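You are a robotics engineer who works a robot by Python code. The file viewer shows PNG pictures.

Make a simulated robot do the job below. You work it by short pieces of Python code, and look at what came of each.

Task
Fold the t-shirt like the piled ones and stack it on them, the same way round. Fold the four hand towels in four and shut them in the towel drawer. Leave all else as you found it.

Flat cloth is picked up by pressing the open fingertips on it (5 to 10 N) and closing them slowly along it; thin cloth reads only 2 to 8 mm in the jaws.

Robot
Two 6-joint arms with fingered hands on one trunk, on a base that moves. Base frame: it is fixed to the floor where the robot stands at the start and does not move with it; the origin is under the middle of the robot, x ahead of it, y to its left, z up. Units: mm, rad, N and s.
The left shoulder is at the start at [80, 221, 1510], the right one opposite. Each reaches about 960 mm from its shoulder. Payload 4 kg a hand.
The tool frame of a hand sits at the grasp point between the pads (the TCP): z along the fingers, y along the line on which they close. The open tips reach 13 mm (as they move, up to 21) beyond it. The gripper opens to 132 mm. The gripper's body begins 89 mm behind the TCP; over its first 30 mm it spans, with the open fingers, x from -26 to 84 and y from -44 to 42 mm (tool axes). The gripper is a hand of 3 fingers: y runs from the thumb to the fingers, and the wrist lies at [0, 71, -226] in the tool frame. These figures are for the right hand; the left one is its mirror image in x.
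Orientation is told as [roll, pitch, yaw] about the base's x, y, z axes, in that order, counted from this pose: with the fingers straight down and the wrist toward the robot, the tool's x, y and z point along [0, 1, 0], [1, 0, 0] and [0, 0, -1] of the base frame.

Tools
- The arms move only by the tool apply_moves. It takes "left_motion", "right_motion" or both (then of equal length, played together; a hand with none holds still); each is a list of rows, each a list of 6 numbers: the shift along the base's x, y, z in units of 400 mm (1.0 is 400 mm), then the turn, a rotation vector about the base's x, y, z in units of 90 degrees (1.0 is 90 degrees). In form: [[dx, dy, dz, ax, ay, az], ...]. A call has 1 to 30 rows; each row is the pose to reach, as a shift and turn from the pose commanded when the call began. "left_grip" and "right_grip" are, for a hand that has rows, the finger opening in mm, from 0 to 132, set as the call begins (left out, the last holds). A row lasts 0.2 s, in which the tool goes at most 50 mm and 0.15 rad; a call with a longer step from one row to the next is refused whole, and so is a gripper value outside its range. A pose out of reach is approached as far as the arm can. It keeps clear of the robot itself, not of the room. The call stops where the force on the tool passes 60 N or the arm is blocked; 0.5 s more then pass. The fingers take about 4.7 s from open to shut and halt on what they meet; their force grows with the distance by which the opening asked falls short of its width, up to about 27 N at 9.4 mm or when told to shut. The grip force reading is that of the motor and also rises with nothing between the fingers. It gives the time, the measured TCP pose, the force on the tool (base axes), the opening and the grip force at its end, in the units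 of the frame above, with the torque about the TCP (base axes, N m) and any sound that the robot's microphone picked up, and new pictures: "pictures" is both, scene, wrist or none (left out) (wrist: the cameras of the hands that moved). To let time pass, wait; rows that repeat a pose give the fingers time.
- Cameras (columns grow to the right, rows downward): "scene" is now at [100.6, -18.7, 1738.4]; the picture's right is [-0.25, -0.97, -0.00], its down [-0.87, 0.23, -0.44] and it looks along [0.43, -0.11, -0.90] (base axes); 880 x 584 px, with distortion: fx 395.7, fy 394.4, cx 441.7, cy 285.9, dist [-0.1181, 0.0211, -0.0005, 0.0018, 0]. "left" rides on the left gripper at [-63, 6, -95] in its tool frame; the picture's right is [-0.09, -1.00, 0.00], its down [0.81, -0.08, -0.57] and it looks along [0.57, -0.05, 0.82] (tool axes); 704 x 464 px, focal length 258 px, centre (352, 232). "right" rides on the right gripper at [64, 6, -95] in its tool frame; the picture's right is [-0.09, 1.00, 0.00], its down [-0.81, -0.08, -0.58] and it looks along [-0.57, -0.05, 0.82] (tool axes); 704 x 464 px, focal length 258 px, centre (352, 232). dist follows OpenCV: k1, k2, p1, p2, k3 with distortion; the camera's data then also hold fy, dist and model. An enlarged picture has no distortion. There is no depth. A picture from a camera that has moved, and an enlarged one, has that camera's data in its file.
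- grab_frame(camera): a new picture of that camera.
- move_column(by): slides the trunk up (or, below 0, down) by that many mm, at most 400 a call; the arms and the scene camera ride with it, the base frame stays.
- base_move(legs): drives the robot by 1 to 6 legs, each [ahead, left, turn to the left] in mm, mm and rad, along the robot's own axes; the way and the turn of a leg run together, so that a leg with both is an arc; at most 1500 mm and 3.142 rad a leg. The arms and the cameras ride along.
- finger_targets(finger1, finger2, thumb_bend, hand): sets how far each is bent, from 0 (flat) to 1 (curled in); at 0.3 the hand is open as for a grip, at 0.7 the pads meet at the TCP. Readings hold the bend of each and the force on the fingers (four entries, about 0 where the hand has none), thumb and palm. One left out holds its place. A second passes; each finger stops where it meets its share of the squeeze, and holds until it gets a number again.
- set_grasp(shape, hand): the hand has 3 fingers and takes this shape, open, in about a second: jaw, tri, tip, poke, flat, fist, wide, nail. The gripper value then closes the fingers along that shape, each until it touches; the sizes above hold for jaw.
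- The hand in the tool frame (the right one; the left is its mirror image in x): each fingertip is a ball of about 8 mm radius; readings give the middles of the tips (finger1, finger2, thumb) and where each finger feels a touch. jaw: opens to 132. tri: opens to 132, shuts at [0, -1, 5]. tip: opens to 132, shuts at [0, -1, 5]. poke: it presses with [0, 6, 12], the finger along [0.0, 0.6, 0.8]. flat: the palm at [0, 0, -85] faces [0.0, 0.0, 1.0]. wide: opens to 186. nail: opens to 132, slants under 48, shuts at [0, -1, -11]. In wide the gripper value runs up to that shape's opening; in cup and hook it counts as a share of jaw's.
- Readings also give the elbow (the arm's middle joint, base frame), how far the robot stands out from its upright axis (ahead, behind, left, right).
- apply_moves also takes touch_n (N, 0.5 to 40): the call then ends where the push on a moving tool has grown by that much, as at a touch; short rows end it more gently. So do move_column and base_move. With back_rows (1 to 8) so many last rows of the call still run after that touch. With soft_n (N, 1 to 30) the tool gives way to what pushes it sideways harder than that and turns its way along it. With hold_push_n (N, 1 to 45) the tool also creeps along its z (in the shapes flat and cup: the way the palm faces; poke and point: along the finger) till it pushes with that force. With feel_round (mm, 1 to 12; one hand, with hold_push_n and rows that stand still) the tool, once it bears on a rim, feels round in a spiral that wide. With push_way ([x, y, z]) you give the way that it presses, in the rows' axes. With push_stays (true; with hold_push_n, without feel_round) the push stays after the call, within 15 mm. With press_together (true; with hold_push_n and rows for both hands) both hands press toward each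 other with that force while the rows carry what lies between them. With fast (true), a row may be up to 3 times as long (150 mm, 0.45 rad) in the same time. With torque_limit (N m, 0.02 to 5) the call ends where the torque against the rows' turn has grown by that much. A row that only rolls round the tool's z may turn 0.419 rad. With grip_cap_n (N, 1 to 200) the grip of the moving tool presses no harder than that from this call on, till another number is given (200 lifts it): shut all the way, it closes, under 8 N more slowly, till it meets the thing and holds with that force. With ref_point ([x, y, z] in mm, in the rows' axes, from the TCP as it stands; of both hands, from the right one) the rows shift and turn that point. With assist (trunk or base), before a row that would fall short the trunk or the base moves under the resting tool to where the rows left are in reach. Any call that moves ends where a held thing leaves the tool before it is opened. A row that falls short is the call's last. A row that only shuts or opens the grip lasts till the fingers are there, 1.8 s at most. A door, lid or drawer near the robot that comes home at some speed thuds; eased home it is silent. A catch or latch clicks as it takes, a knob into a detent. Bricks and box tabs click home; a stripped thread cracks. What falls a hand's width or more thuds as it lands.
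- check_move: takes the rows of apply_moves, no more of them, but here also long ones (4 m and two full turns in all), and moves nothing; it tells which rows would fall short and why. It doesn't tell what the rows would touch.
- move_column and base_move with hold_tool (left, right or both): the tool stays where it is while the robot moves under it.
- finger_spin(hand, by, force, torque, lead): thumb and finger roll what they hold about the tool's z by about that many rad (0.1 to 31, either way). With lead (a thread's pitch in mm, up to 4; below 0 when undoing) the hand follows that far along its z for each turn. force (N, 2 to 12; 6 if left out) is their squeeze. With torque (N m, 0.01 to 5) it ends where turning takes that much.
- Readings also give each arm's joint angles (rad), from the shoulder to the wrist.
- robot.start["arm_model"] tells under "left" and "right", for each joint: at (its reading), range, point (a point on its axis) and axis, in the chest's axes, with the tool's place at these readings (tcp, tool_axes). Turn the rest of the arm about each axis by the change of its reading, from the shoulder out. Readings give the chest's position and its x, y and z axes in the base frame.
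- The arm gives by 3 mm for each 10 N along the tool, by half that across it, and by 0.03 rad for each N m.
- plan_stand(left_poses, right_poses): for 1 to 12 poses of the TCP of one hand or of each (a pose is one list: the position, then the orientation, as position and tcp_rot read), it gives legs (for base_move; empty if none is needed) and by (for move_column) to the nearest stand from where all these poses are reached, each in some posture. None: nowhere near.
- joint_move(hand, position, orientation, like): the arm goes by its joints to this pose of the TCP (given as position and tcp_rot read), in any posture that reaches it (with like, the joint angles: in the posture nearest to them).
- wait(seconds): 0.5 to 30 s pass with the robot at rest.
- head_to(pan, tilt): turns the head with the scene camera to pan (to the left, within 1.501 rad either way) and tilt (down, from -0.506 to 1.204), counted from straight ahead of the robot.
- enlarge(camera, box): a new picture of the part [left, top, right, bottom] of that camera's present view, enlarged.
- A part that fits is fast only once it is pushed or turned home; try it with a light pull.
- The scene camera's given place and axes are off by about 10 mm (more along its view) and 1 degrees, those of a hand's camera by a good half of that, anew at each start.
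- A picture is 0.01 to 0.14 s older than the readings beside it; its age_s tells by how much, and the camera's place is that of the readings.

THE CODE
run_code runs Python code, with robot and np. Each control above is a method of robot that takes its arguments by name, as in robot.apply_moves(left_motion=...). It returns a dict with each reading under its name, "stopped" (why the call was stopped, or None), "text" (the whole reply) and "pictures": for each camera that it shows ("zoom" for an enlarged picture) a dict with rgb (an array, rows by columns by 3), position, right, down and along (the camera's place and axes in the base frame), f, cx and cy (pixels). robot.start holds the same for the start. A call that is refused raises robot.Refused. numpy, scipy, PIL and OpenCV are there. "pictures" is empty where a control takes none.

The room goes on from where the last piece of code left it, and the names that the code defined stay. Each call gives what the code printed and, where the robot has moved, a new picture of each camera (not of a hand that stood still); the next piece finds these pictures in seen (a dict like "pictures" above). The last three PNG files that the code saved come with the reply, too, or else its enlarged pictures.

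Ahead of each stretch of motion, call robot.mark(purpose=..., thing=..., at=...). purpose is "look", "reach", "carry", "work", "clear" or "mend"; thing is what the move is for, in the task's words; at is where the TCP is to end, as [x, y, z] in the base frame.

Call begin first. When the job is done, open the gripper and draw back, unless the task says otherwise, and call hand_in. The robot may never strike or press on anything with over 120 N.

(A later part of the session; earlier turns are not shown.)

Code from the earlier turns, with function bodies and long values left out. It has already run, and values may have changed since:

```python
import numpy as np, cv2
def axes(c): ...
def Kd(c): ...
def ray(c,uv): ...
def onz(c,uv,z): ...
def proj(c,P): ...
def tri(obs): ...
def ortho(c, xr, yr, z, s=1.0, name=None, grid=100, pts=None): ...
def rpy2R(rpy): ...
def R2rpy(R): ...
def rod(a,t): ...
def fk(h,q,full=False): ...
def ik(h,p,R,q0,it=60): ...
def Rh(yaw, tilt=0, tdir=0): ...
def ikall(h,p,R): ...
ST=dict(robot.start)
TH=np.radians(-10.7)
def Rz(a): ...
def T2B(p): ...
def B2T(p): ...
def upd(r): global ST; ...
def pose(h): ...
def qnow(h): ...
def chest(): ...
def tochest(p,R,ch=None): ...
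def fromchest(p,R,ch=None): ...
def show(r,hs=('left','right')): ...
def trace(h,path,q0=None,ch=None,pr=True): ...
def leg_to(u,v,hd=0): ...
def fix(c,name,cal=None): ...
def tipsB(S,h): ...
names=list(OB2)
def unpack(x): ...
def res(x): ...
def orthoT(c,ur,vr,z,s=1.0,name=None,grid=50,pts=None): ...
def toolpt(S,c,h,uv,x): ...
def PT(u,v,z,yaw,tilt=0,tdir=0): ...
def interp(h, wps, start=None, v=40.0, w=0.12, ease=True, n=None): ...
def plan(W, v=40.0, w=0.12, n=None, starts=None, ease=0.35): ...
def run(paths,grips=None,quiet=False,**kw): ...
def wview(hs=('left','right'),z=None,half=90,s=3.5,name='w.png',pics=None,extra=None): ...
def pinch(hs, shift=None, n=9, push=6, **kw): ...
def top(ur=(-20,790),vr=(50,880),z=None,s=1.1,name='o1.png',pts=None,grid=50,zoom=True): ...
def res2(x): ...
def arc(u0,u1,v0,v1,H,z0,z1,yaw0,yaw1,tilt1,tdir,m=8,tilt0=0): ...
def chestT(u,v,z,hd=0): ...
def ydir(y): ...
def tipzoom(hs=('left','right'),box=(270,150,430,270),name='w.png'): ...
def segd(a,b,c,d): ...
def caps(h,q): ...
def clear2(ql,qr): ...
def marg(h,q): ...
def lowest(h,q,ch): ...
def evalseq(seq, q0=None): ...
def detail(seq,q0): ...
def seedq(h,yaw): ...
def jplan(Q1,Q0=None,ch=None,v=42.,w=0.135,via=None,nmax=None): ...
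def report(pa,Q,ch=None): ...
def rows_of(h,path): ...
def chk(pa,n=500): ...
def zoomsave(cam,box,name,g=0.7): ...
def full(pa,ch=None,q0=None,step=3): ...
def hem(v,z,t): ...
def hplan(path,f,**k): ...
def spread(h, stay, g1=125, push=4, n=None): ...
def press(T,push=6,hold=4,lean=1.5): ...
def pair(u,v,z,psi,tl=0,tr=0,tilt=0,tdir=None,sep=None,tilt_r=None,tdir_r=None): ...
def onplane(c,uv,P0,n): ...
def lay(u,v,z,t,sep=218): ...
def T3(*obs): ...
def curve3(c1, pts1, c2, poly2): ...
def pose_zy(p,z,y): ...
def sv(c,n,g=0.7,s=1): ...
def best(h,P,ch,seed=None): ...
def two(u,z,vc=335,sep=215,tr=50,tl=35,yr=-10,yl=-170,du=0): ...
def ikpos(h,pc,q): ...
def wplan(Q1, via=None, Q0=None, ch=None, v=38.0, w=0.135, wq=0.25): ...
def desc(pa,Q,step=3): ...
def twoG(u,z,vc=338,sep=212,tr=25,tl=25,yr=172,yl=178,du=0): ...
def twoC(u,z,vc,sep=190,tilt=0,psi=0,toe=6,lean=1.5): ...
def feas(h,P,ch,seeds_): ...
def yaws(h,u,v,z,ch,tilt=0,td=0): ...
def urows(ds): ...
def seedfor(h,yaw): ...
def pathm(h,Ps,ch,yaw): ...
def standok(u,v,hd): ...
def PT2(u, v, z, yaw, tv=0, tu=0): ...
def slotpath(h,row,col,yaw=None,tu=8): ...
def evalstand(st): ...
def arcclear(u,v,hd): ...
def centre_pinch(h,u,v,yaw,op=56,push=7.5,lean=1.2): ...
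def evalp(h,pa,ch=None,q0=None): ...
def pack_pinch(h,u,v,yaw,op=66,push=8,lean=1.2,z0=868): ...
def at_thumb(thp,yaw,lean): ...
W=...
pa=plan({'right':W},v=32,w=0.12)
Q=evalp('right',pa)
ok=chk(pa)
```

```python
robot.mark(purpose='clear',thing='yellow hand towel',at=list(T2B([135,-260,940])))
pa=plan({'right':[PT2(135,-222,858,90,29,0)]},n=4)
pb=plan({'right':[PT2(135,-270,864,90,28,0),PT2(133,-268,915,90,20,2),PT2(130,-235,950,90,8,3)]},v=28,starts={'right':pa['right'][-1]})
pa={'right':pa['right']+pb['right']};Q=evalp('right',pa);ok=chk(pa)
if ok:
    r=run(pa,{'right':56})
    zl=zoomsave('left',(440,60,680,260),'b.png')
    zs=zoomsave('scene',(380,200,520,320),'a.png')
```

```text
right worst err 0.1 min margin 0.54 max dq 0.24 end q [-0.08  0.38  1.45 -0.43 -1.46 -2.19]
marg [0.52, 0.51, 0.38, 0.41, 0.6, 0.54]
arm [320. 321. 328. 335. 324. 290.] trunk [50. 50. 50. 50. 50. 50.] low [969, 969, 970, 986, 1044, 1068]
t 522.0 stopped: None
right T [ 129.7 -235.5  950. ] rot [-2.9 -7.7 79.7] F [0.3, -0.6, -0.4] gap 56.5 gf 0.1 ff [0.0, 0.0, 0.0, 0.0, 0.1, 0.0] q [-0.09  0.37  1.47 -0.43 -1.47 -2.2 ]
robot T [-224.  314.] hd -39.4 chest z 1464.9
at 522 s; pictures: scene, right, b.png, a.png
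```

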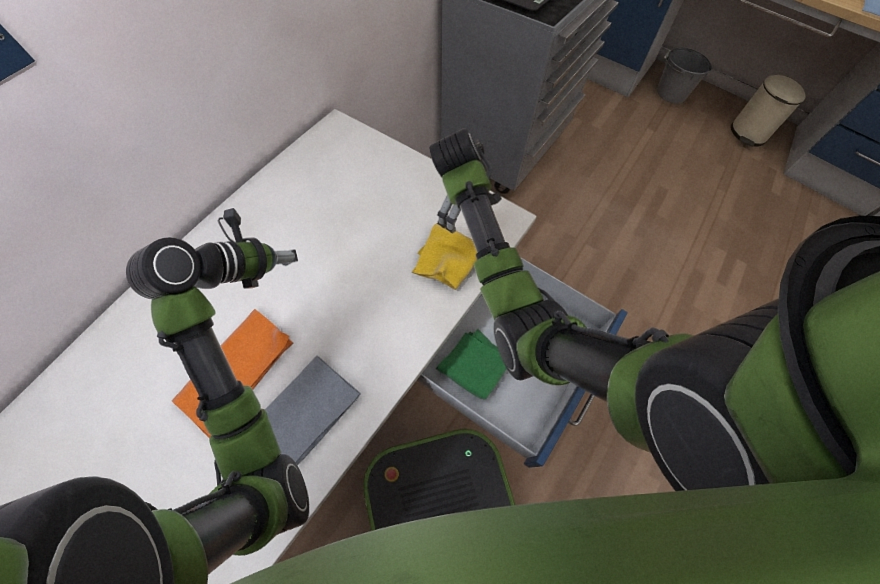

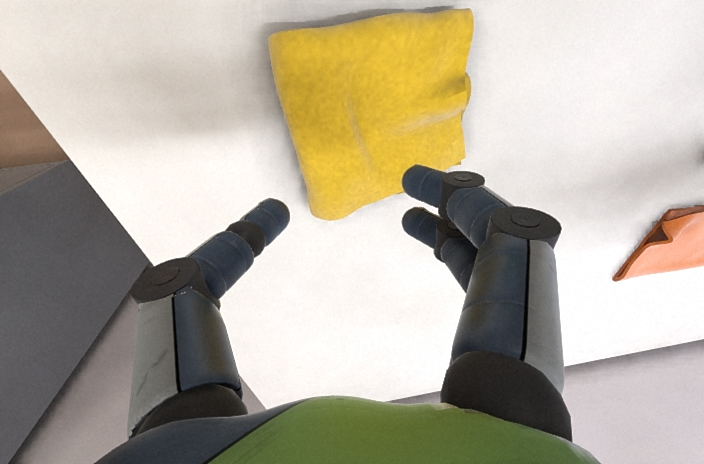

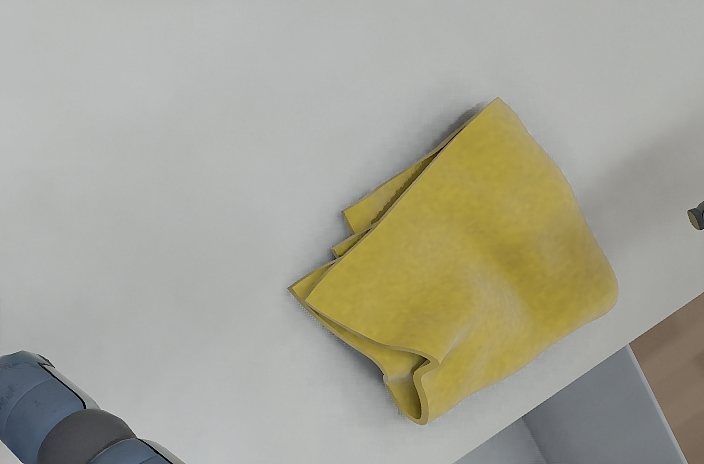

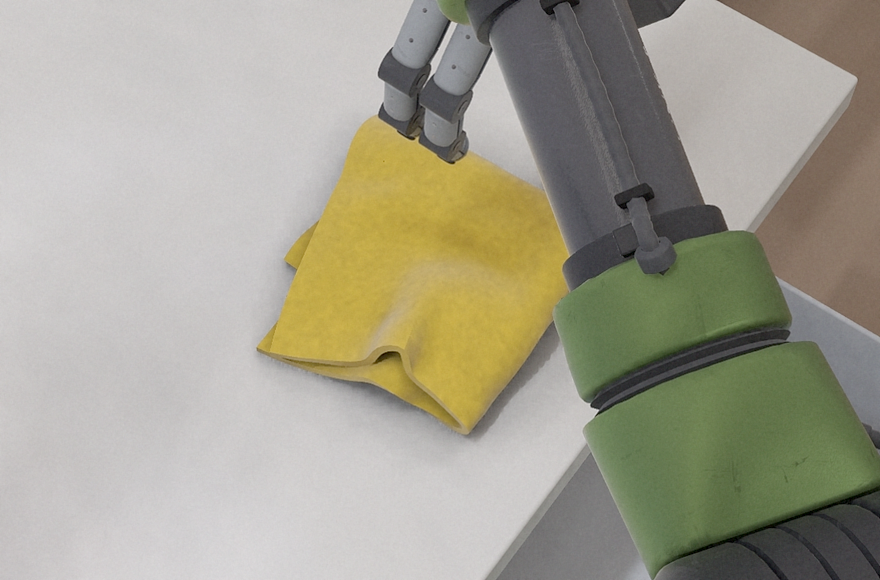

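```python
cr=fix(seen['right'],'right');zr=zoomsave('right',(240,0,520,240),'b.png')
for n,a,b in [('top outer far',(306,303),(271,351)),('top inner far',(288,289),(257,349)),('bottom far',(343,212),(285,260)),('top near',(423,422),(467,432)),('crest far',(499,98),(372,117))]:
    print(n,T3((zl,a),(zs,b)))
print('bottom inner',B2T(onz(zl,np.array((332,251.)),828)).round())
print('crest near',T3((zl,(612,305)),(cr,(272,36))))
orthoT(cr,(20,240),(-280,-30),835,3.2,'o1.png',20,None)
```

```text
top outer far (array([ 164.5, -109. ,  828.5]), array([1.6, 1.5]))
top inner far (array([ 174.9, -109.8,  818.7]), array([1.1, 1. ]))
bottom far (array([ 195.7, -161.9,  819.8]), array([0.2, 0.3]))
top near (array([  55.2, -130.5,  832.3]), array([1.9, 2.1]))
crest far (array([ 204.4, -253.6,  841.8]), array([4. , 3.1]))
bottom inner [[ 182. -138.  828.]]
crest near (array([  57.2, -261.5,  843. ]), array([4.7, 5.1]))
at 522 s; pictures: b.png, o1.png
```

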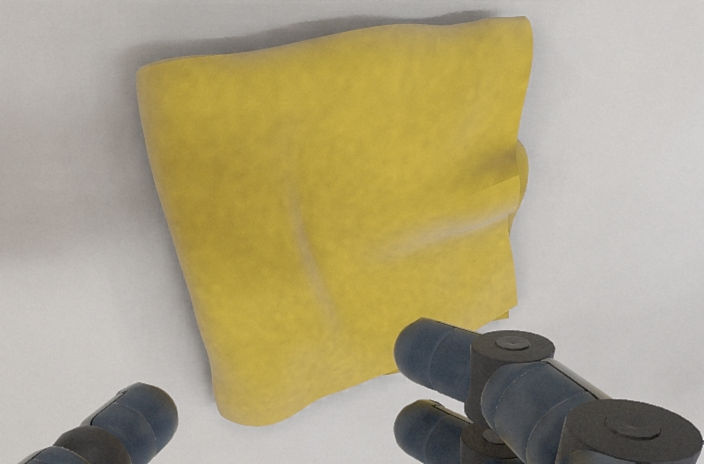

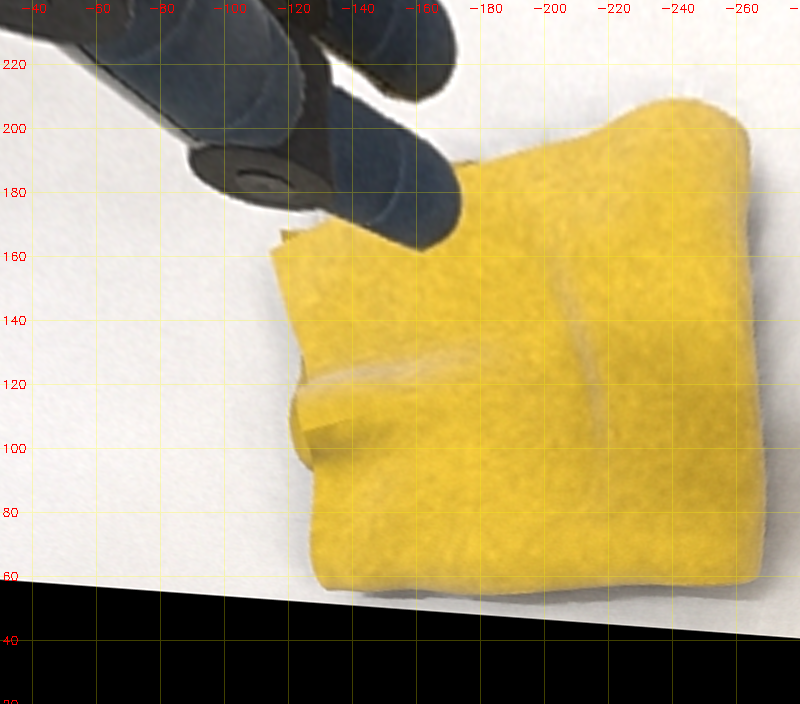

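```python
ch=chest()
for yaw in (0,10,20,30):
    print(yaw,[(round(float(m),2),round(float(e),1)) for q,e,m in [best('right',P,ch,np.array([-0.1,0.3,1.3,0,-1.7,-0.7])) for P in (PT(58,-150,838,yaw,8,yaw),PT(58,-150,900,yaw,15,-30),PT(58,-260,985,yaw,30,-30),PT(58,-400,850,yaw,20,-40))]])
zl=zoomsave('left',(540,190,640,260),'b.png',0.6)
zs=zoomsave('scene',(435,260,480,295),'a.png',0.6)
```

```text
0 [(0.0, 8.0), (0.0, 33.3), (0.01, 0.0), (0.39, 0.0)]
10 [(0.03, 0.0), (0.0, 13.2), (0.09, 0.1), (0.45, 0.0)]
20 [(0.09, 0.0), (0.03, 0.0), (0.19, 0.0), (0.51, 0.0)]
30 [(0.16, 0.0), (0.12, 0.1), (0.29, 0.0), (0.57, 0.0)]
at 522 s; pictures: b.png, a.png
```

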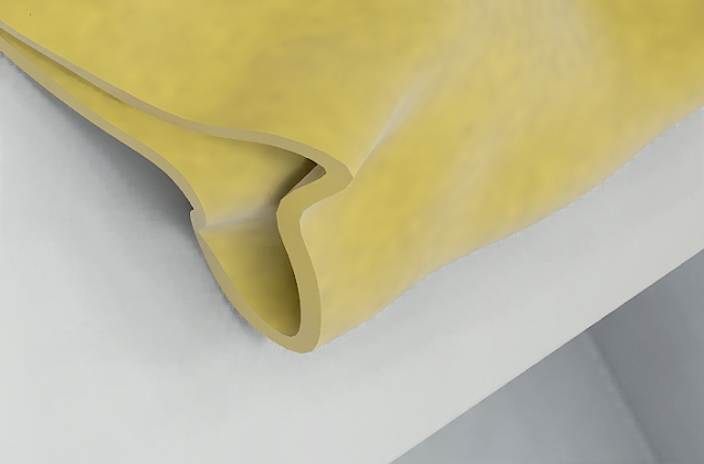

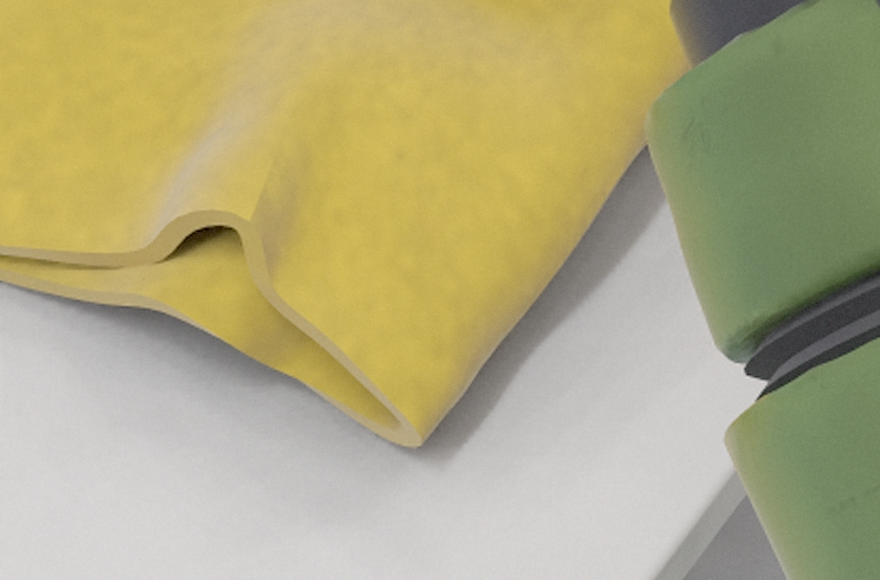

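```python
print(T3((zl,(196,215)),(zs,(165,308))),T3((zl,(345,180)),(zs,(240,222))))
robot.mark(purpose='mend',thing='yellow hand towel: re-lay its top leaf',at=list(T2B([113,-130,840])))
pa=plan({'right':[PT2(118,-150,915,90,-10,2),PT2(113,-126,856,90,-22,0)]},v=28,w=0.1);Q=evalp('right',pa)
r=run(pa,{'right':38},quiet=True)
pa=plan({'right':[PT2(113,-130,845,90,-22,0)]},n=2);pa['right']+=[pa['right'][-1]]*3
r=run(pa,hold_push_n=3);print(B2T(tipsB(ST,'right')).round(1))
zl=zoomsave('left',(500,150,660,270),'b.png',0.6)
```

```text
(array([ 105. , -116.4,  847.2]), array([9.6, 8.8])) (array([ 100.7, -135.3,  860.3]), array([2.7, 2.2]))
right worst err 0.0 min margin 0.54 max dq 0.11 end q [-0.52  0.13  1.38 -1.08 -1.39 -1.6 ]
marg [0.54, 0.56, 0.59, 0.62]
arm [259. 188. 140. 128.] trunk [50. 50. 45. 38.] low [1060, 1039, 1006, 954]
t 525.7 stopped: None
right T [ 113.1 -131.   842.4] rot [ 0.  21.8 79. ] F [0.6, 1.0, 3.1] gap 37.6 gf 0.1 ff [2.8, 0.6, 0.0, 0.0, 0.0, 0.0] q [-0.51  0.14  1.33 -1.09 -1.37 -1.56]
robot T [-224.  314.] hd -39.4 chest z 1464.9
[[ 101.4 -108.6  827.9]
 [ 124.8 -108.3  827.9]
 [ 112.6 -158.8  849.2]]
at 526 s; pictures: scene, right, b.png
```

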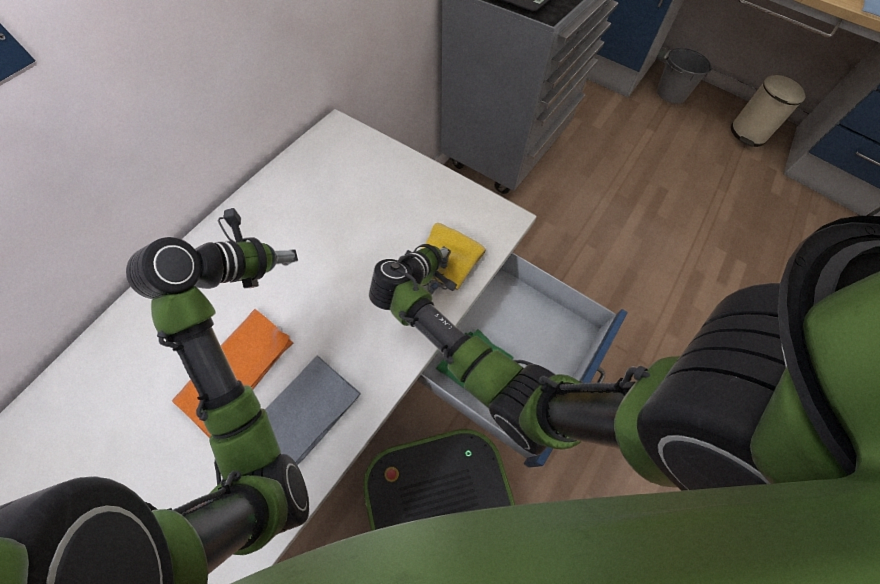

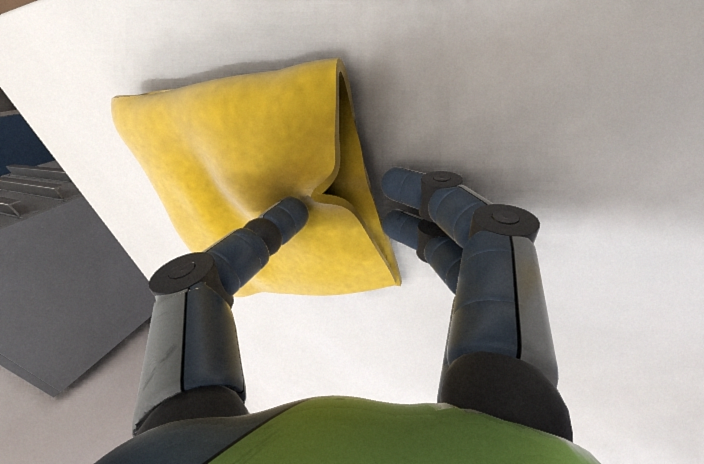

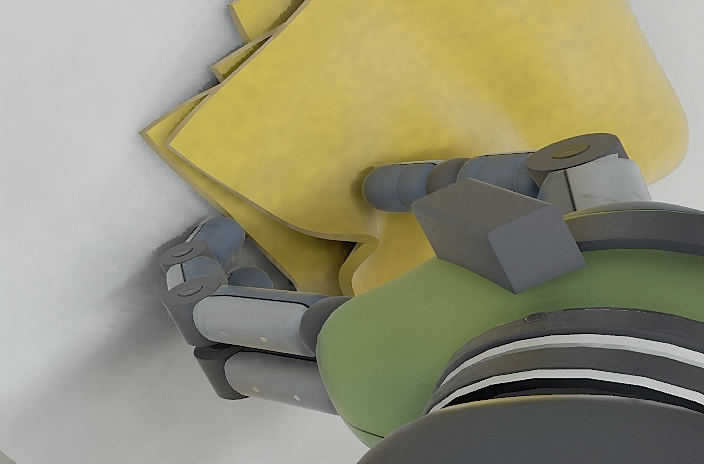

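```python
p,R=pose('right')
pa=plan({'right':[(p+Rz(TH)@np.array([0,-22,6]),R)]},n=7,ease=0.1);pa['right']+=[pa['right'][-1]]*2
r=run(pa,{'right':0})
if r['right_grasp_force']>15:
    pa=plan({'right':[PT2(116,-175,895,90,-15,0),PT2(122,-235,950,90,-3,2),PT2(126,-275,958,90,6,3)]},v=22,w=0.1);Q=evalp('right',pa)
    r=run(pa)
zl=zoomsave('left',(480,80,700,260),'b.png',0.6)
zs=zoomsave('scene',(390,190,520,310),'a.png')
```

```text
t 528.0 stopped: None
right T [ 112.7 -153.2  847.4] rot [ 0.1 21.9 79. ] F [0.4, 0.2, -0.1] gap 0.0 gf 27.1 ff [0.0, 0.0, 0.0, 0.0, 0.0, 0.1] q [-0.46  0.14  1.34 -1.09 -1.33 -1.6 ]
robot T [-224.  314.] hd -39.4 chest z 1464.9
right worst err 0.0 min margin 0.59 max dq 0.08 end q [-0.03  0.43  1.4  -0.43 -1.41 -2.23]
marg [0.68, 0.66, 0.63, 0.61, 0.59]
arm [147. 159. 194. 243. 298.] trunk [49. 50. 50. 50. 50.] low [961, 998, 1035, 1053, 1069]
t 531.3 stopped: None
right T [ 126.4 -275.   957.3] rot [-3.3 -5.9 79.1] F [0.1, -0.4, -0.3] gap 0.0 gf 26.9 ff [0.0, 0.1, 0.0, 0.0, 0.0, 0.0] q [-0.03  0.42  1.42 -0.44 -1.42 -2.23]
robot T [-224.  314.] hd -39.4 chest z 1464.9
at 531 s; pictures: scene, right, b.png, a.png
```

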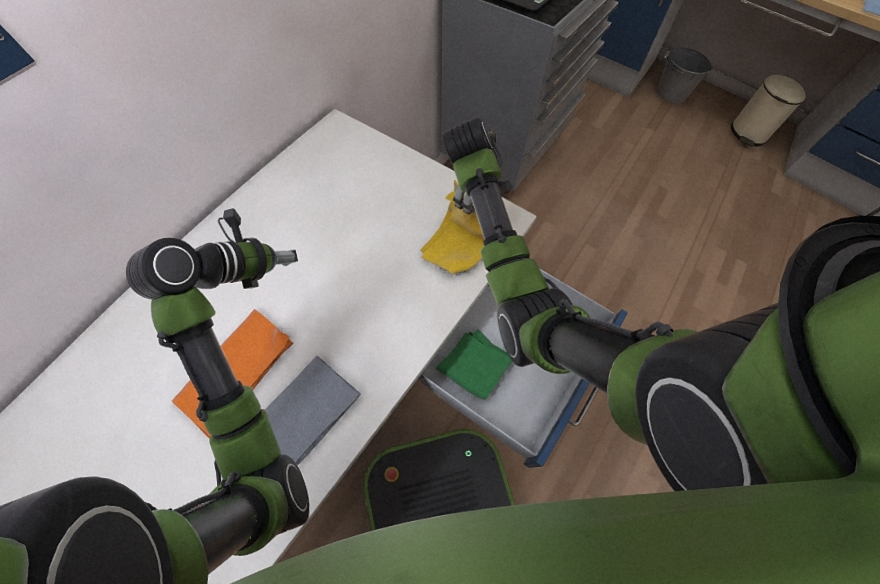

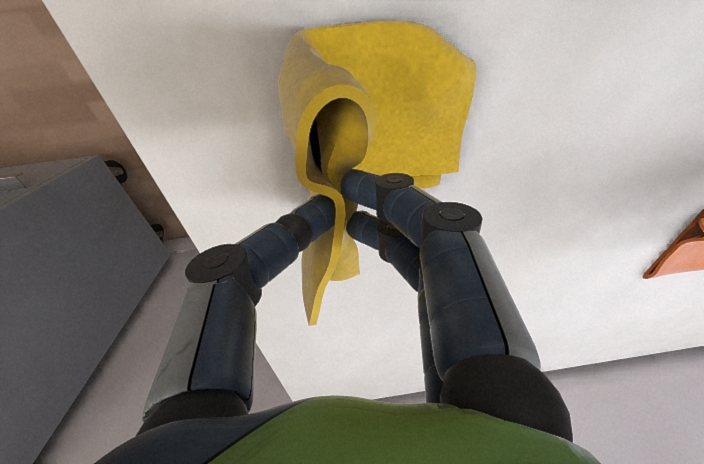

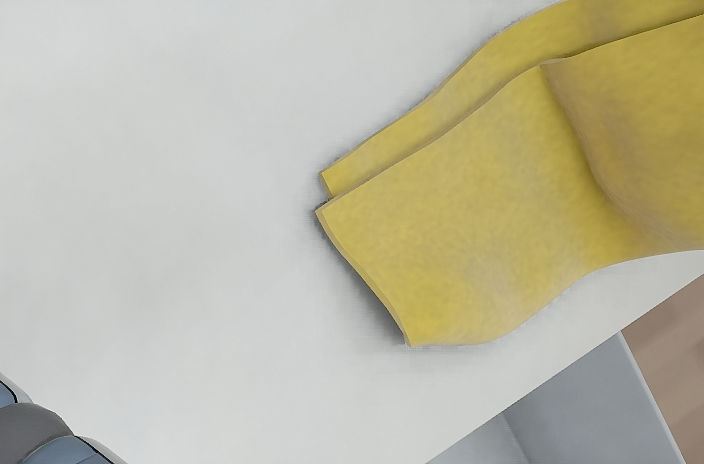

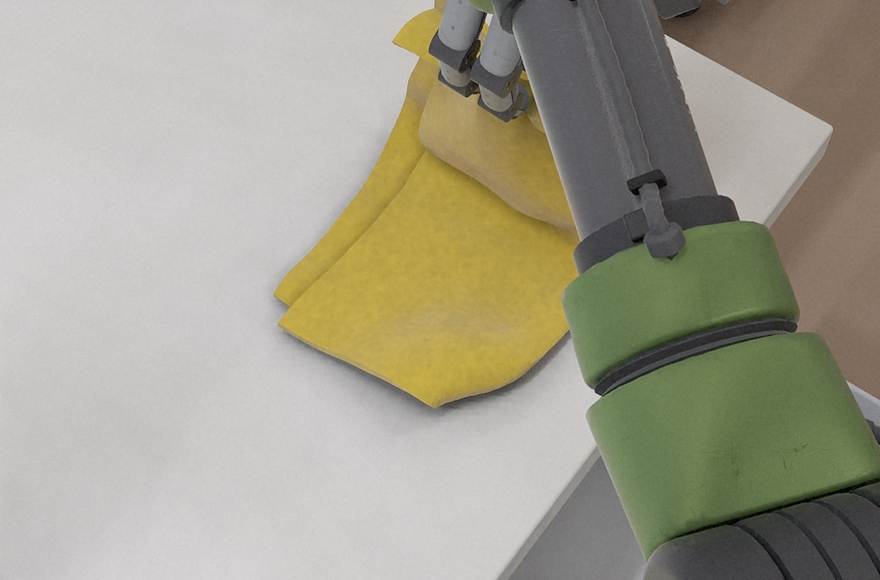

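```python
def R2T(x,y):
    bx,by,a=ST['robot x, y, heading'];return B2T(np.array([bx,by,0])+Rz(a)@[x,y,0])[:2]
def T2R(P):
    bx,by,a=ST['robot x, y, heading'];P=np.array(P,float);q=Rz(a).T@(T2B(P)-[bx,by,0]);return q.round(1)
def HD(): return np.degrees(ST['robot x, y, heading'][2]-TH)
def PR(x,y,z,yaw,tilt=0,tdir=0):
    u,v=R2T(x,y);return PT(u,v,z,yaw+HD(),tilt,tdir+HD())
print(T2R(B2T(ST['right_position'])))
W=[PR(640,-215,1040,122,15,20),PR(635,-150,1130,100,32,5),PR(630,-60,1185,60,52,0)]
pa=plan({'right':W},v=34,w=0.12);Q=evalp('right',pa);ok=chk(pa)
if ok:
    r=run(pa)
    cL=robot.grab_frame(camera='left')['pictures']['left'];sv(cL,'b.png')
    zs=zoomsave('scene',(300,130,520,290),'a.png')
```

```text
[ 644.8 -232.2  957.3]
right worst err 9.6 min margin 0.0 max dq 0.11 end q [-0.51  0.42  1.94 -0.87 -2.01 -0.8 ]
marg [0.57, 0.52, 0.44, 0.32, 0.22, 0.11, 0.03, 0.0]
arm [313. 296. 271. 237. 209. 192. 176. 159.] trunk [50. 50. 50. 50. 50. 50. 50. 50.] low [1078, 1070, 1067, 1069, 1072, 1076, 1080, 1082]
right hand would fall short: row 16 (row 16: joint 5 at its end (1 is at the shoulder); short by 8.0 mm and 0.07 rad; the last pose is in reach with the trunk moved by 50.0 mm; with assist the robot looks for a place from which the rows are in reach)
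right fingertips at the last pose, as now bent (base frame): [[801.0, -164.0, 1177.0], [800.0, -182.0, 1193.0], [783.0, -178.0, 1179.0]]
at 531 s; pictures: scene
```

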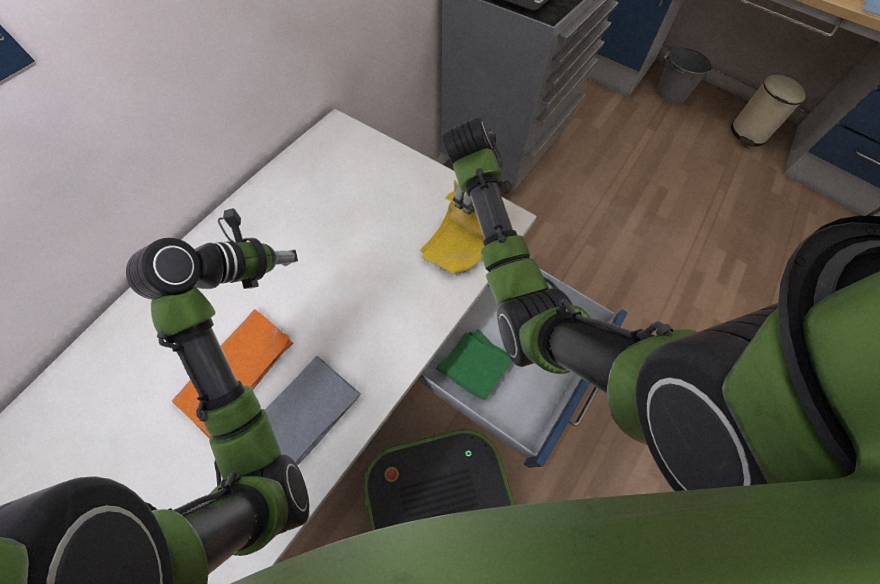

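```python
c=robot.grab_frame(camera='scene')
print(c.keys())
sv(c['pictures']['scene'],'s.png')
```

```text
dict_keys(['stopped', 'text', 'taken', 'pictures'])
at 531 s; pictures: s.png
```

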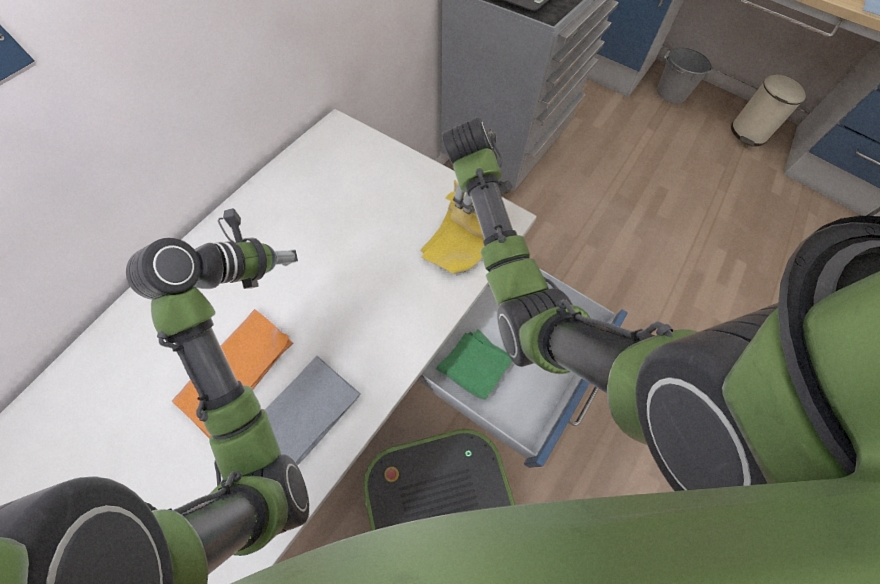

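```python
print(ST['right_position'],qnow('right').round(2),chest())
```

```text
[669.1, -293.7, 957.3] [-0.03  0.42  1.42 -0.44 -1.42 -2.23] (array([ 433.9,  351.4, 1464.9]), array([[ 0.641,  0.768,  0.002],
       [-0.768,  0.641, -0.002],
       [-0.003,  0.   ,  1.   ]]))
at 531 s; pictures: none, as the robot has not moved
```

```python
ch=chest()
for dz in (0,60):
    c2=(ch[0]+[0,0,dz],ch[1])
    for x,y,z,yw,tl,td in [(630,-60,1185,80,52,0),(630,-60,1185,60,60,0),(630,-90,1185,30,60,0),(650,-110,1185,0,62,0),(600,-110,1185,0,62,0),(650,-110,1185,90,40,20),(650,-110,1185,45,55,20),(650,-110,1185,20,55,20),(650,-110,1185,0,55,20)]:
        print(dz,(x,y,z,yw,tl,td),best('right',PR(x,y,z,yw,tl,td),c2))
```

```text
0 (630, -60, 1185, 80, 52, 0) [([-0.54, 0.37, 1.95, -1.02, -1.86, -1.08], np.float64(0.15)), ([-0.54, 0.37, 1.95, 2.12, 1.86, 2.07], np.float64(0.15))]
0 (630, -60, 1185, 60, 60, 0) [([-0.53, 0.34, 1.98, -0.89, -1.92, -0.69], np.float64(0.09)), ([-0.53, 0.34, 1.98, 2.25, 1.92, 2.45], np.float64(0.09))]
0 (630, -90, 1185, 30, 60, 0) []
0 (650, -110, 1185, 0, 62, 0) []
0 (600, -110, 1185, 0, 62, 0) []
0 (650, -110, 1185, 90, 40, 20) [([-0.29, 0.45, 1.97, -0.66, -1.88, -1.43], np.float64(0.13)), ([-0.29, 0.45, 1.97, 2.48, 1.88, 1.71], np.float64(0.13))]
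0 (650, -110, 1185, 45, 55, 20) []
0 (650, -110, 1185, 20, 55, 20) []
0 (650, -110, 1185, 0, 55, 20) []
60 (630, -60, 1185, 80, 52, 0) [([-0.54, 0.28, 1.87, -0.99, -1.77, -0.94], np.float64(0.24)), ([-0.54, 0.28, 1.87, 2.16, 1.77, 2.21], np.float64(0.24))]
60 (630, -60, 1185, 60, 60, 0) [([-0.53, 0.25, 1.9, -0.86, -1.81, -0.56], np.float64(0.2)), ([-0.53, 0.25, 1.9, 2.28, 1.81, 2.58], np.float64(0.2))]
60 (630, -90, 1185, 30, 60, 0) [([-0.4, 0.25, 1.98, -0.5, -1.93, -0.19], np.float64(0.08)), ([-0.4, 0.25, 1.98, 2.65, 1.93, 2.95], np.float64(0.05))]
60 (650, -110, 1185, 0, 62, 0) [([-0.26, 0.25, 1.99, -0.1, -1.86, 0.21], np.float64(0.14))]
60 (600, -110, 1185, 0, 62, 0) [([-0.3, 0.14, 2.14, -0.12, -1.91, 0.24], np.float64(0.1))]
60 (650, -110, 1185, 90, 40, 20) [([-0.29, 0.35, 1.91, -0.63, -1.76, -1.33], np.float64(0.25)), ([-0.29, 0.35, 1.91, 2.51, 1.76, 1.81], np.float64(0.25))]
60 (650, -110, 1185, 45, 55, 20) [([-0.2, 0.3, 1.97, -0.24, -1.91, -0.57], np.float64(0.1))]
60 (650, -110, 1185, 20, 55, 20) [([-0.14, 0.33, 1.94, 0.06, -2.01, -0.18], np.float64(0.0))]
60 (650, -110, 1185, 0, 55, 20) [([-0.08, 0.33, 1.92, 0.32, -2.01, 0.15], np.float64(0.0)), ([-0.08, 0.33, 1.92, -2.82, 2.01, -3.0], np.float64(0.0))]
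at 531 s; pictures: none, as the robot has not moved
```

```python
def twoR(x,z,yc=-20,sep=195,tr=50,tl=35,yr=-10,yl=-170,dx=0):
    return {'right':PR(x-dx/2,yc-sep/2,z,yr,tr,0),'left':PR(x+dx/2,yc+sep/2,z,yl,tl,0)}
ch=chest()
for dz in (40,70,100):
  c2=(ch[0]+[0,0,dz],ch[1])
  for CD in (480,540):
    path=[(CD+40,1150,-20,195,56,45),(CD+60,1077,-20,195,50,38),(CD+150,1010,-20,195,45,35),(CD+225,962,-20,195,42,35),(CD+130,948,-20,195,40,33),(CD+75,906,-20,195,35,30),(CD+12,847,-20,195,27,27)]
    P0=twoR(*path[0])
    print(dz,CD,'L',best('left',P0['left'],c2),'R',best('right',P0['right'],c2))
    for ql in ([0.3,0.2,2.0,-0.6,-1,-2.6],[0.3,0.2,2.0,2.6,1.1,0.5]):
        o,q=evalseq([(c2,twoR(*p)) for p in path],{'right':np.array([-0.26,0.25,1.99,-0.1,-1.86,0.21]),'left':np.array(ql)})
        print(o.round(2).T[[0,1,2,3]].tolist())
```

```text
40 480 L [([-0.59, -0.19, 2.26, -0.96, -0.9, -2.21], np.float64(0.3)), ([-0.59, -0.19, 2.27, 2.18, 0.9, 0.93], np.float64(0.3))] R [([-0.29, -0.01, 2.33, 0.03, -2.01, 0.43], np.float64(0.0))]
[[0.98, 0.09, 0.0, 0.0, 0.0, 0.03, 0.09], [0.0, 0.09, 0.23, 0.32, 0.29, 0.29, 0.29], [62.91, 63.05, 62.99, 63.04, 63.04, 63.2, 64.0], [10.67, 10.72, 32.55, 78.43, 26.39, 13.54, 11.42]]
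[[0.98, 0.09, 0.0, 0.0, 0.0, 0.03, 0.09], [0.0, 0.09, 0.23, 0.32, 0.29, 0.29, 0.29], [62.91, 63.05, 62.99, 63.04, 63.04, 63.2, 64.0], [10.68, 10.73, 32.55, 78.42, 26.39, 13.54, 11.45]]
40 540 L [([-0.49, -0.06, 2.13, -0.87, -0.83, -2.28], np.float64(0.44)), ([-0.49, -0.06, 2.13, 2.28, 0.83, 0.86], np.float64(0.43))] R [([-0.25, 0.13, 2.16, 0.04, -1.98, 0.39], np.float64(0.02))]
[[0.07, 0.08, 0.0, 0.03, 0.0, 0.03, 0.08], [0.02, 0.12, 0.3, 0.24, 0.35, 0.33, 0.32], [63.05, 63.07, 62.99, 63.05, 63.04, 63.2, 64.01], [15.86, 21.19, 66.4, 129.06, 58.4, 34.4, 18.12]]
[[0.07, 0.08, 0.0, 0.03, 0.0, 0.03, 0.08], [0.02, 0.12, 0.3, 0.24, 0.35, 0.33, 0.32], [63.05, 63.07, 62.99, 63.05, 63.04, 63.2, 64.01], [15.87, 21.19, 66.39, 129.04, 58.38, 34.39, 18.12]]
70 480 L [([-0.59, -0.22, 2.2, -1.03, -0.85, -2.1], np.float64(0.37)), ([-0.59, -0.22, 2.2, 2.11, 0.85, 1.04], np.float64(0.37))] R [([-0.29, -0.06, 2.28, 0.03, -1.91, 0.42], np.float64(0.1))]
[[0.0, 0.07, 0.0, 0.0, 0.0, 0.03, 0.09], [0.1, 0.19, 0.31, 0.27, 0.37, 0.37, 0.38], [63.03, 63.05, 62.99, 63.04, 63.04, 63.2, 64.0], [10.79, 10.58, 32.26, 82.35, 28.09, 15.04, 11.42]]
[[0.0, 0.07, 0.0, 0.0, 0.0, 0.03, 0.09], [0.1, 0.19, 0.31, 0.27, 0.37, 0.37, 0.38], [63.03, 63.05, 62.99, 63.04, 63.04, 63.2, 64.0], [10.8, 10.59, 32.25, 82.33, 28.08, 15.04, 11.43]]
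70 540 L [([-0.49, -0.08, 2.07, -0.94, -0.77, -2.18], np.float64(0.5)), ([-0.49, -0.08, 2.07, 2.21, 0.77, 0.96], np.float64(0.5))] R [([-0.25, 0.08, 2.12, 0.04, -1.89, 0.38], np.float64(0.12))]
[[0.1, 0.07, 0.0, 0.13, 0.01, 0.03, 0.09], [0.12, 0.21, 0.36, 0.21, 0.31, 0.33, 0.36], [63.07, 63.07, 62.99, 63.06, 63.04, 63.2, 64.01], [13.56, 19.26, 66.7, 137.17, 61.71, 38.09, 21.95]]
[[0.1, 0.07, 0.0, 0.13, 0.01, 0.03, 0.09], [0.12, 0.21, 0.36, 0.21, 0.31, 0.34, 0.36], [63.07, 63.07, 62.99, 63.06, 63.04, 63.2, 64.01], [13.57, 19.27, 66.69, 137.14, 61.69, 38.07, 21.94]]
100 480 L [([-0.59, -0.24, 2.13, -1.11, -0.8, -1.99], np.float64(0.44)), ([-0.59, -0.24, 2.13, 2.04, 0.8, 1.15], np.float64(0.44))] R [([-0.29, -0.11, 2.23, 0.03, -1.81, 0.42], np.float64(0.2))]
[[0.0, 0.06, 0.0, 0.01, 0.0, 0.03, 0.11], [0.2, 0.28, 0.38, 0.25, 0.34, 0.37, 0.42], [63.03, 63.05, 62.99, 63.04, 63.04, 63.2, 64.0], [10.45, 10.57, 33.17, 89.03, 31.13, 17.55, 12.32]]
[[0.0, 0.06, 0.0, 0.01, 0.0, 0.03, 0.11], [0.2, 0.28, 0.38, 0.25, 0.34, 0.37, 0.42], [63.03, 63.05, 62.99, 63.04, 63.04, 63.2, 64.0], [10.45, 10.59, 33.16, 89.0, 31.12, 17.55, 12.32]]
100 540 L [([-0.49, -0.11, 2.0, -1.02, -0.72, -2.07], np.float64(0.52)), ([-0.49, -0.11, 2.0, 2.13, 0.72, 1.07], np.float64(0.52))] R [([-0.25, 0.04, 2.06, 0.04, -1.8, 0.38], np.float64(0.21))]
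[[0.16, 0.06, 0.0, 0.02, 0.11, 0.04, 0.11], [0.21, 0.29, 0.31, 0.17, 0.27, 0.3, 0.34], [63.1, 63.07, 62.99, 63.04, 63.05, 63.2, 64.02], [12.19, 18.25, 68.8, 151.17, 67.32, 43.84, 28.03]]
[[0.16, 0.06, 0.0, 0.02, 0.11, 0.04, 0.11], [0.21, 0.29, 0.31, 0.17, 0.28, 0.3, 0.34], [63.1, 63.07, 62.99, 63.04, 63.05, 63.2, 64.02], [12.2, 18.25, 68.78, 151.17, 67.29, 43.82, 28.01]]
at 531 s; pictures: none, as the robot has not moved
```

```python
c2=(chest()[0]+[0,0,100],chest()[1])
p0,R0=pose('right')
W=[PR(640,-205,1100,105,22,10),PR(632,-155,1160,58,48,0),PR(625,-118,1190,5,60,0)]
pa=plan({'right':W},starts={'right':(p0+[0,0,100],R0)},v=35,w=0.12)
Q=evalp('right',pa,ch=c2)
print(len(pa['right']))
if min(marg('right',q) for q in Q)>0.08:
    robot.mark(purpose='mend',thing='yellow hand towel',at=[float(x) for x in W[-1][0]])
    r=upd(robot.move_column(by=100));show(r,['right'])
    pa=plan({'right':W},v=35,w=0.12)
    if chk(pa): r=run(pa)
```

```text
right worst err 51.2 min margin 0.0 max dq 0.22 end q [-0.41  0.03  1.97 -0.96 -1.36 -0.8 ]
marg [0.63, 0.6, 0.44, 0.25, 0.02, 0.0, 0.05, 0.43, 0.59, 0.6, 0.59, 0.59, 0.59, 0.59, 0.6]
arm [316. 316. 316. 319. 326. 325. 317. 291. 260. 229. 215. 202. 189. 178. 169.] trunk [50. 50. 50. 50. 50. 50. 50. 47. 34. 27. 26. 26. 27. 27. 28.] low [1172, 1168, 1163, 1157, 1152, 1148, 1142, 1138, 1136, 1135, 1135, 1135, 1136, 1136, 1136]
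29
at 531 s; pictures: none, as the robot has not moved
```

```python
Pt=PR(625,-118,1190,5,60,0)
print(best('right',Pt,c2))
q1,e,m=best('right',Pt,c2,np.array([-0.26,0.15,2.0,0.0,-1.8,0.3]));print(q1.round(2),e,m)
pa,Q=wplan({'right':q1},ch=c2)
n=len(pa['right'])
for i in range(0,n,2):
    p,R=pa['right'][i];Rr=Rz(-ST['robot x, y, heading'][2])@R
    print(i,T2R(B2T(p)),'z',Rr[:,2].round(2),'x',Rr[:,0].round(2),round(marg('right',Q['right'][i]),2))
```

```text
[([-0.41, 0.03, 1.97, -0.96, -1.36, -0.8], np.float64(0.6)), ([-0.41, 0.03, 1.97, 2.19, 1.36, 2.34], np.float64(0.6))]
[-0.41  0.03  1.97 -0.96 -1.36 -0.8 ] 0.0006088097457245821 0.5969951006856391
0 [ 641.5 -228.3 1062.5] z [ 0.02  0.12 -0.99] x [-0.79 -0.6  -0.09] 0.59
2 [ 639.  -211.4 1082. ] z [ 0.21  0.13 -0.97] x [-0.84 -0.48 -0.25] 0.6
4 [ 635.9 -190.9 1105.8] z [ 0.42  0.13 -0.9 ] x [-0.83 -0.34 -0.43] 0.61
6 [ 632.6 -168.6 1131.4] z [ 0.6   0.12 -0.79] x [-0.77 -0.19 -0.61] 0.62
8 [ 629.1 -145.  1158.7] z [ 0.76  0.11 -0.64] x [-0.64 -0.05 -0.77] 0.63
10 [ 625.8 -123.  1184.2] z [ 0.87  0.1  -0.48] x [-0.48  0.08 -0.87] 0.6
at 531 s; pictures: none, as the robot has not moved
```

```python
R0=np.array([[0,1,0],[1,0,0],[0,0,-1]],float).T
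import types
used=set()
for k,f in list(globals().items()):
    if isinstance(f,types.FunctionType):
        def names(co):
            s=set(co.co_names)
            for c_ in co.co_consts:
                if isinstance(c_,types.CodeType): s|=names(c_)
            return s
        used|={n_ for n_ in names(f.__code__) if n_ in globals() and not isinstance(globals()[n_],(types.FunctionType,types.ModuleType,type))}
print(sorted(used))
print(pose('right')[1].round(2))
print(best('right',PR(625,-118,1190,5,60,0),c2))
```

```text
['CAL', 'JI', 'MD', 'OB2', 'PK', 'R0', 'SD', 'SEP', 'ST', 'TH', 'TO', 'TRUNK', 'ZF', 'ZT', 'c_', 'cams', 'off', 'robot', 'seeds', 'seen', 'ux']
[[-0.98  0.19  0.08]
 [ 0.19  0.98  0.09]
 [-0.06  0.1  -0.99]]
[([-0.27, 0.17, 2.0, -0.15, -1.84, 0.15], np.float64(0.16))]
at 531 s; pictures: none, as the robot has not moved
```

```python
pp,RR=pose('right')
Wp=[PR(640,-205,1100,105,22,10),PR(632,-155,1160,58,48,0),PR(625,-118,1190,5,60,0)]
pa=plan({'right':Wp},starts={'right':(pp+[0,0,100],RR)},v=35,w=0.12)
Q=evalp('right',pa,ch=c2)
print(len(pa['right']))
if min(marg('right',q) for q in Q)>0.08:
    robot.mark(purpose='mend',thing='yellow hand towel',at=[float(x) for x in Wp[-1][0]])
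    r=upd(robot.move_column(by=100));show(r,['right'])
    pa=plan({'right':Wp},v=35,w=0.12)
    if chk(pa): r=run(pa)
```

```text
right worst err 0.0 min margin 0.11 max dq 0.12 end q [-0.27  0.17  2.   -0.15 -1.84  0.15]
marg [0.58, 0.57, 0.54, 0.5, 0.42, 0.34, 0.27, 0.21, 0.15, 0.12, 0.11, 0.13, 0.16]
arm [313. 299. 278. 255. 244. 230. 213. 198. 203. 208. 198. 190. 184.] trunk [50. 50. 50. 50. 50. 50. 50. 50. 50. 50. 50. 50. 50.] low [1173, 1170, 1164, 1158, 1156, 1154, 1152, 1151, 1151, 1151, 1150, 1148, 1147]
25
t 533.1 stopped: None
right T [ 126.3 -274.9 1057.4] rot [-3.  -6.2 79.1] F [0.3, -0.7, -1.2] gap 0.0 gf 27.0 ff [0.0, 0.1, 0.0, 0.1, 0.0, 0.1] q [-0.03  0.42  1.41 -0.44 -1.42 -2.23]
robot T [-224.  314.] hd -39.4 chest z 1565.0
t 538.7 stopped: None
right T [ 183.9 -174.2 1190.1] rot [ -9.  -59.5 -39.9] F [-0.4, 0.0, -0.7] gap 0.0 gf 27.2 ff [0.0, 0.0, 0.0, 0.0, 0.0, 0.0] q [-0.27  0.17  2.01 -0.16 -1.85  0.15]
robot T [-224.  314.] hd -39.4 chest z 1564.9
at 539 s; pictures: scene, right, left
```

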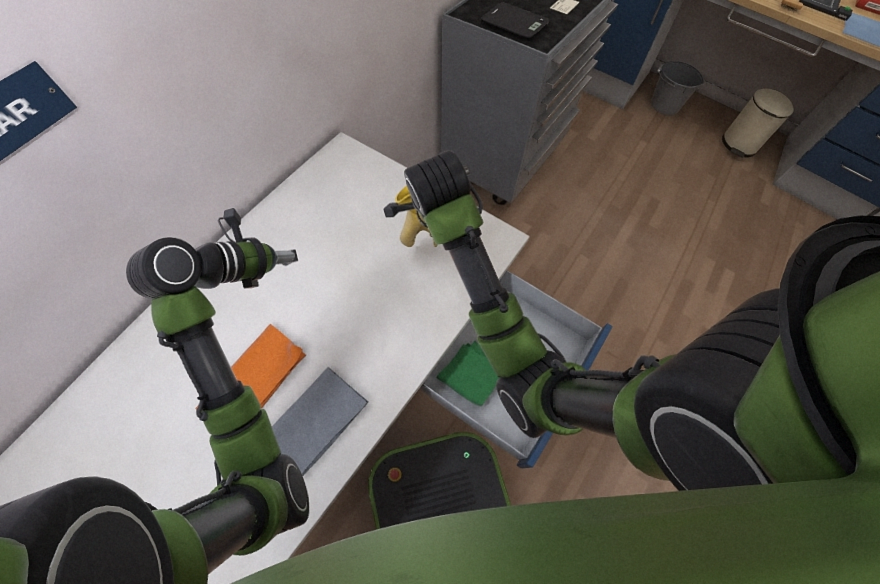

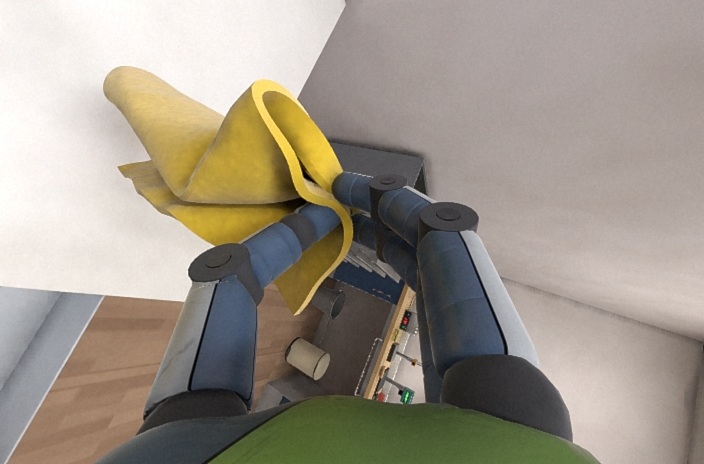

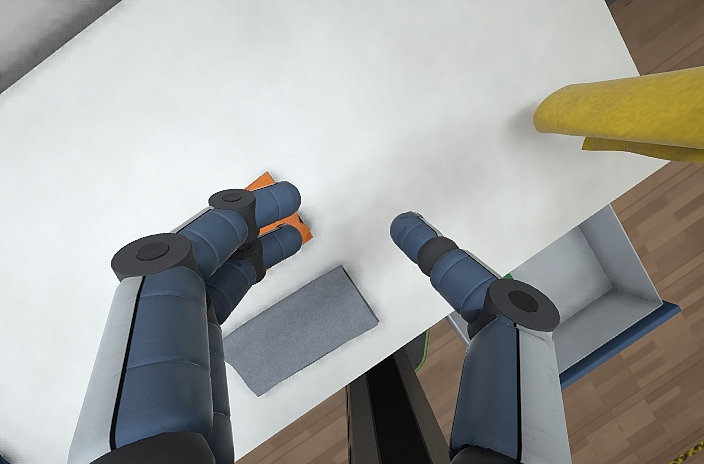

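```python
zr=zoomsave('right',(80,40,400,330),'a.png')
zl=zoomsave('left',(504,30,704,200),'b.png')
zs=zoomsave('scene',(370,160,470,260),'c.png')
print(zr['rgb'].shape,zl['rgb'].shape,zs['rgb'].shape)
```

```text
(464, 704, 3) (464, 704, 3) (580, 880, 3)
at 540 s; pictures: a.png, b.png, c.png
```

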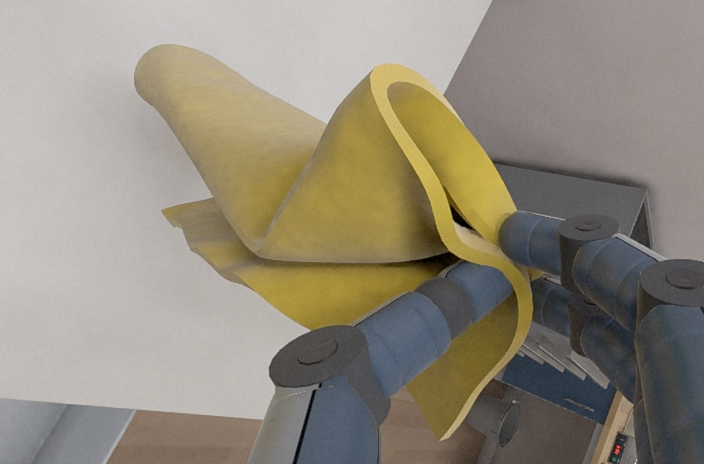

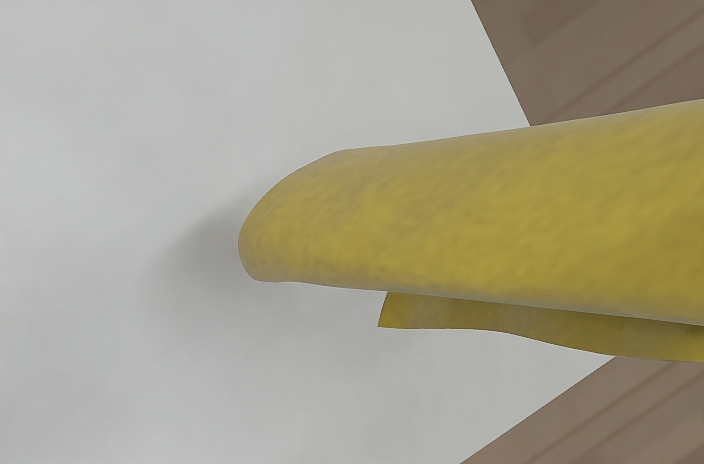

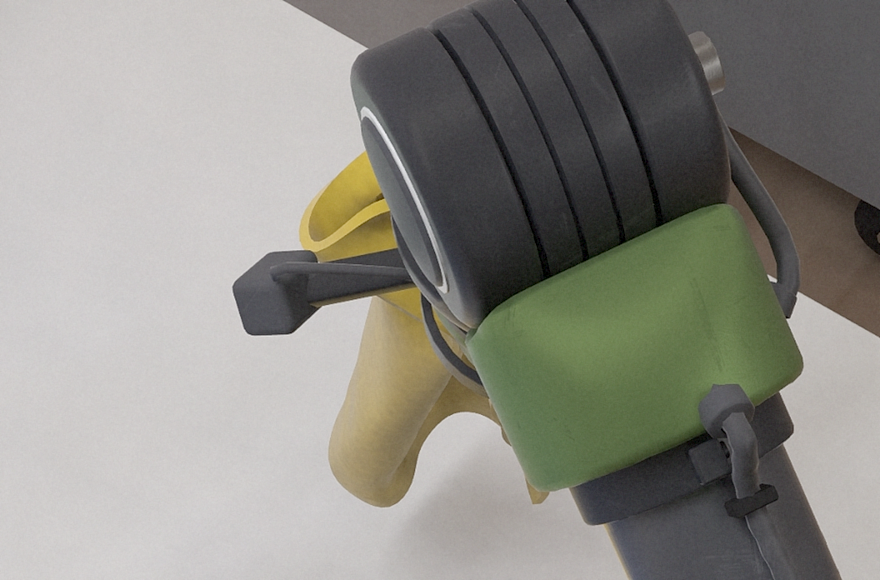

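```python
def R3(*obs):
    P,e=T3(*obs);return T2R(P),e
print('corner low',R3((zr,(162,210)),(zl,(378,327)),(zs,(541,502))))
print('bottom',R3((zr,(145,60)),(zl,(240,240)),(zs,(360,490))))
print('loop apex',R3((zr,(385,68)),(zs,(305,240))))
print('TCP',T2R(B2T(pose('right')[0])), [T2R(B2T(t)) for t in tipsB(ST,'right')])
print('left TCP',T2R(B2T(pose('left')[0])),qnow('left').round(2))
print('cams',[T2R(B2T(c['position'])) for c in (zr,zl,zs)])
for x,y,z,yw,tl,td in [(625,120,1130,180,40,0),(625,120,1130,180,40,-40),(650,120,1130,180,50,-30),(640,130,1150,180,30,0)]:
    print(best('left',PR(x,y,z,yw,tl,td),chest()))
```

```text
corner low (array([ 633.5, -152.9,  921.9]), array([4.1, 1.6, 4. ]))
bottom (array([669.3, -75.4, 911.2]), array([ 9.7, 10.2,  5. ]))
loop apex (array([ 628.4,  -64.5, 1144.4]), array([6.1, 4.3]))
TCP [ 625.3 -117.8 1190.1] [array([ 630.1, -105.9, 1189.5]), array([ 633.2, -130.1, 1191.9]), array([ 623.9, -118. , 1179.2])]
left TCP [ 522.4  196.  1174.1] [ 0.14  0.04  2.21  0.78 -1.78  1.61]
cams [array([ 537.9,  -51.2, 1243.1]), array([ 536.8,  203.5, 1290.5]), array([ 103.8,  -19.9, 1793.6])]
[([-0.28, -0.03, 1.91, -0.55, -0.56, -2.61], np.float64(0.36)), ([-0.28, -0.03, 1.91, 2.59, 0.56, 0.53], np.float64(0.27))]
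[([-0.05, 0.01, 1.9, -2.81, 0.65, 0.11], np.float64(0.06))]
[([-0.07, -0.02, 1.81, -2.74, 0.31, -0.0], np.float64(0.11))]
[([-0.23, 0.1, 1.91, -0.3, -0.83, -2.86], np.float64(0.15)), ([-0.23, 0.1, 1.91, 2.84, 0.83, 0.29], np.float64(0.02))]
at 540 s; pictures: none, as the robot has not moved
```

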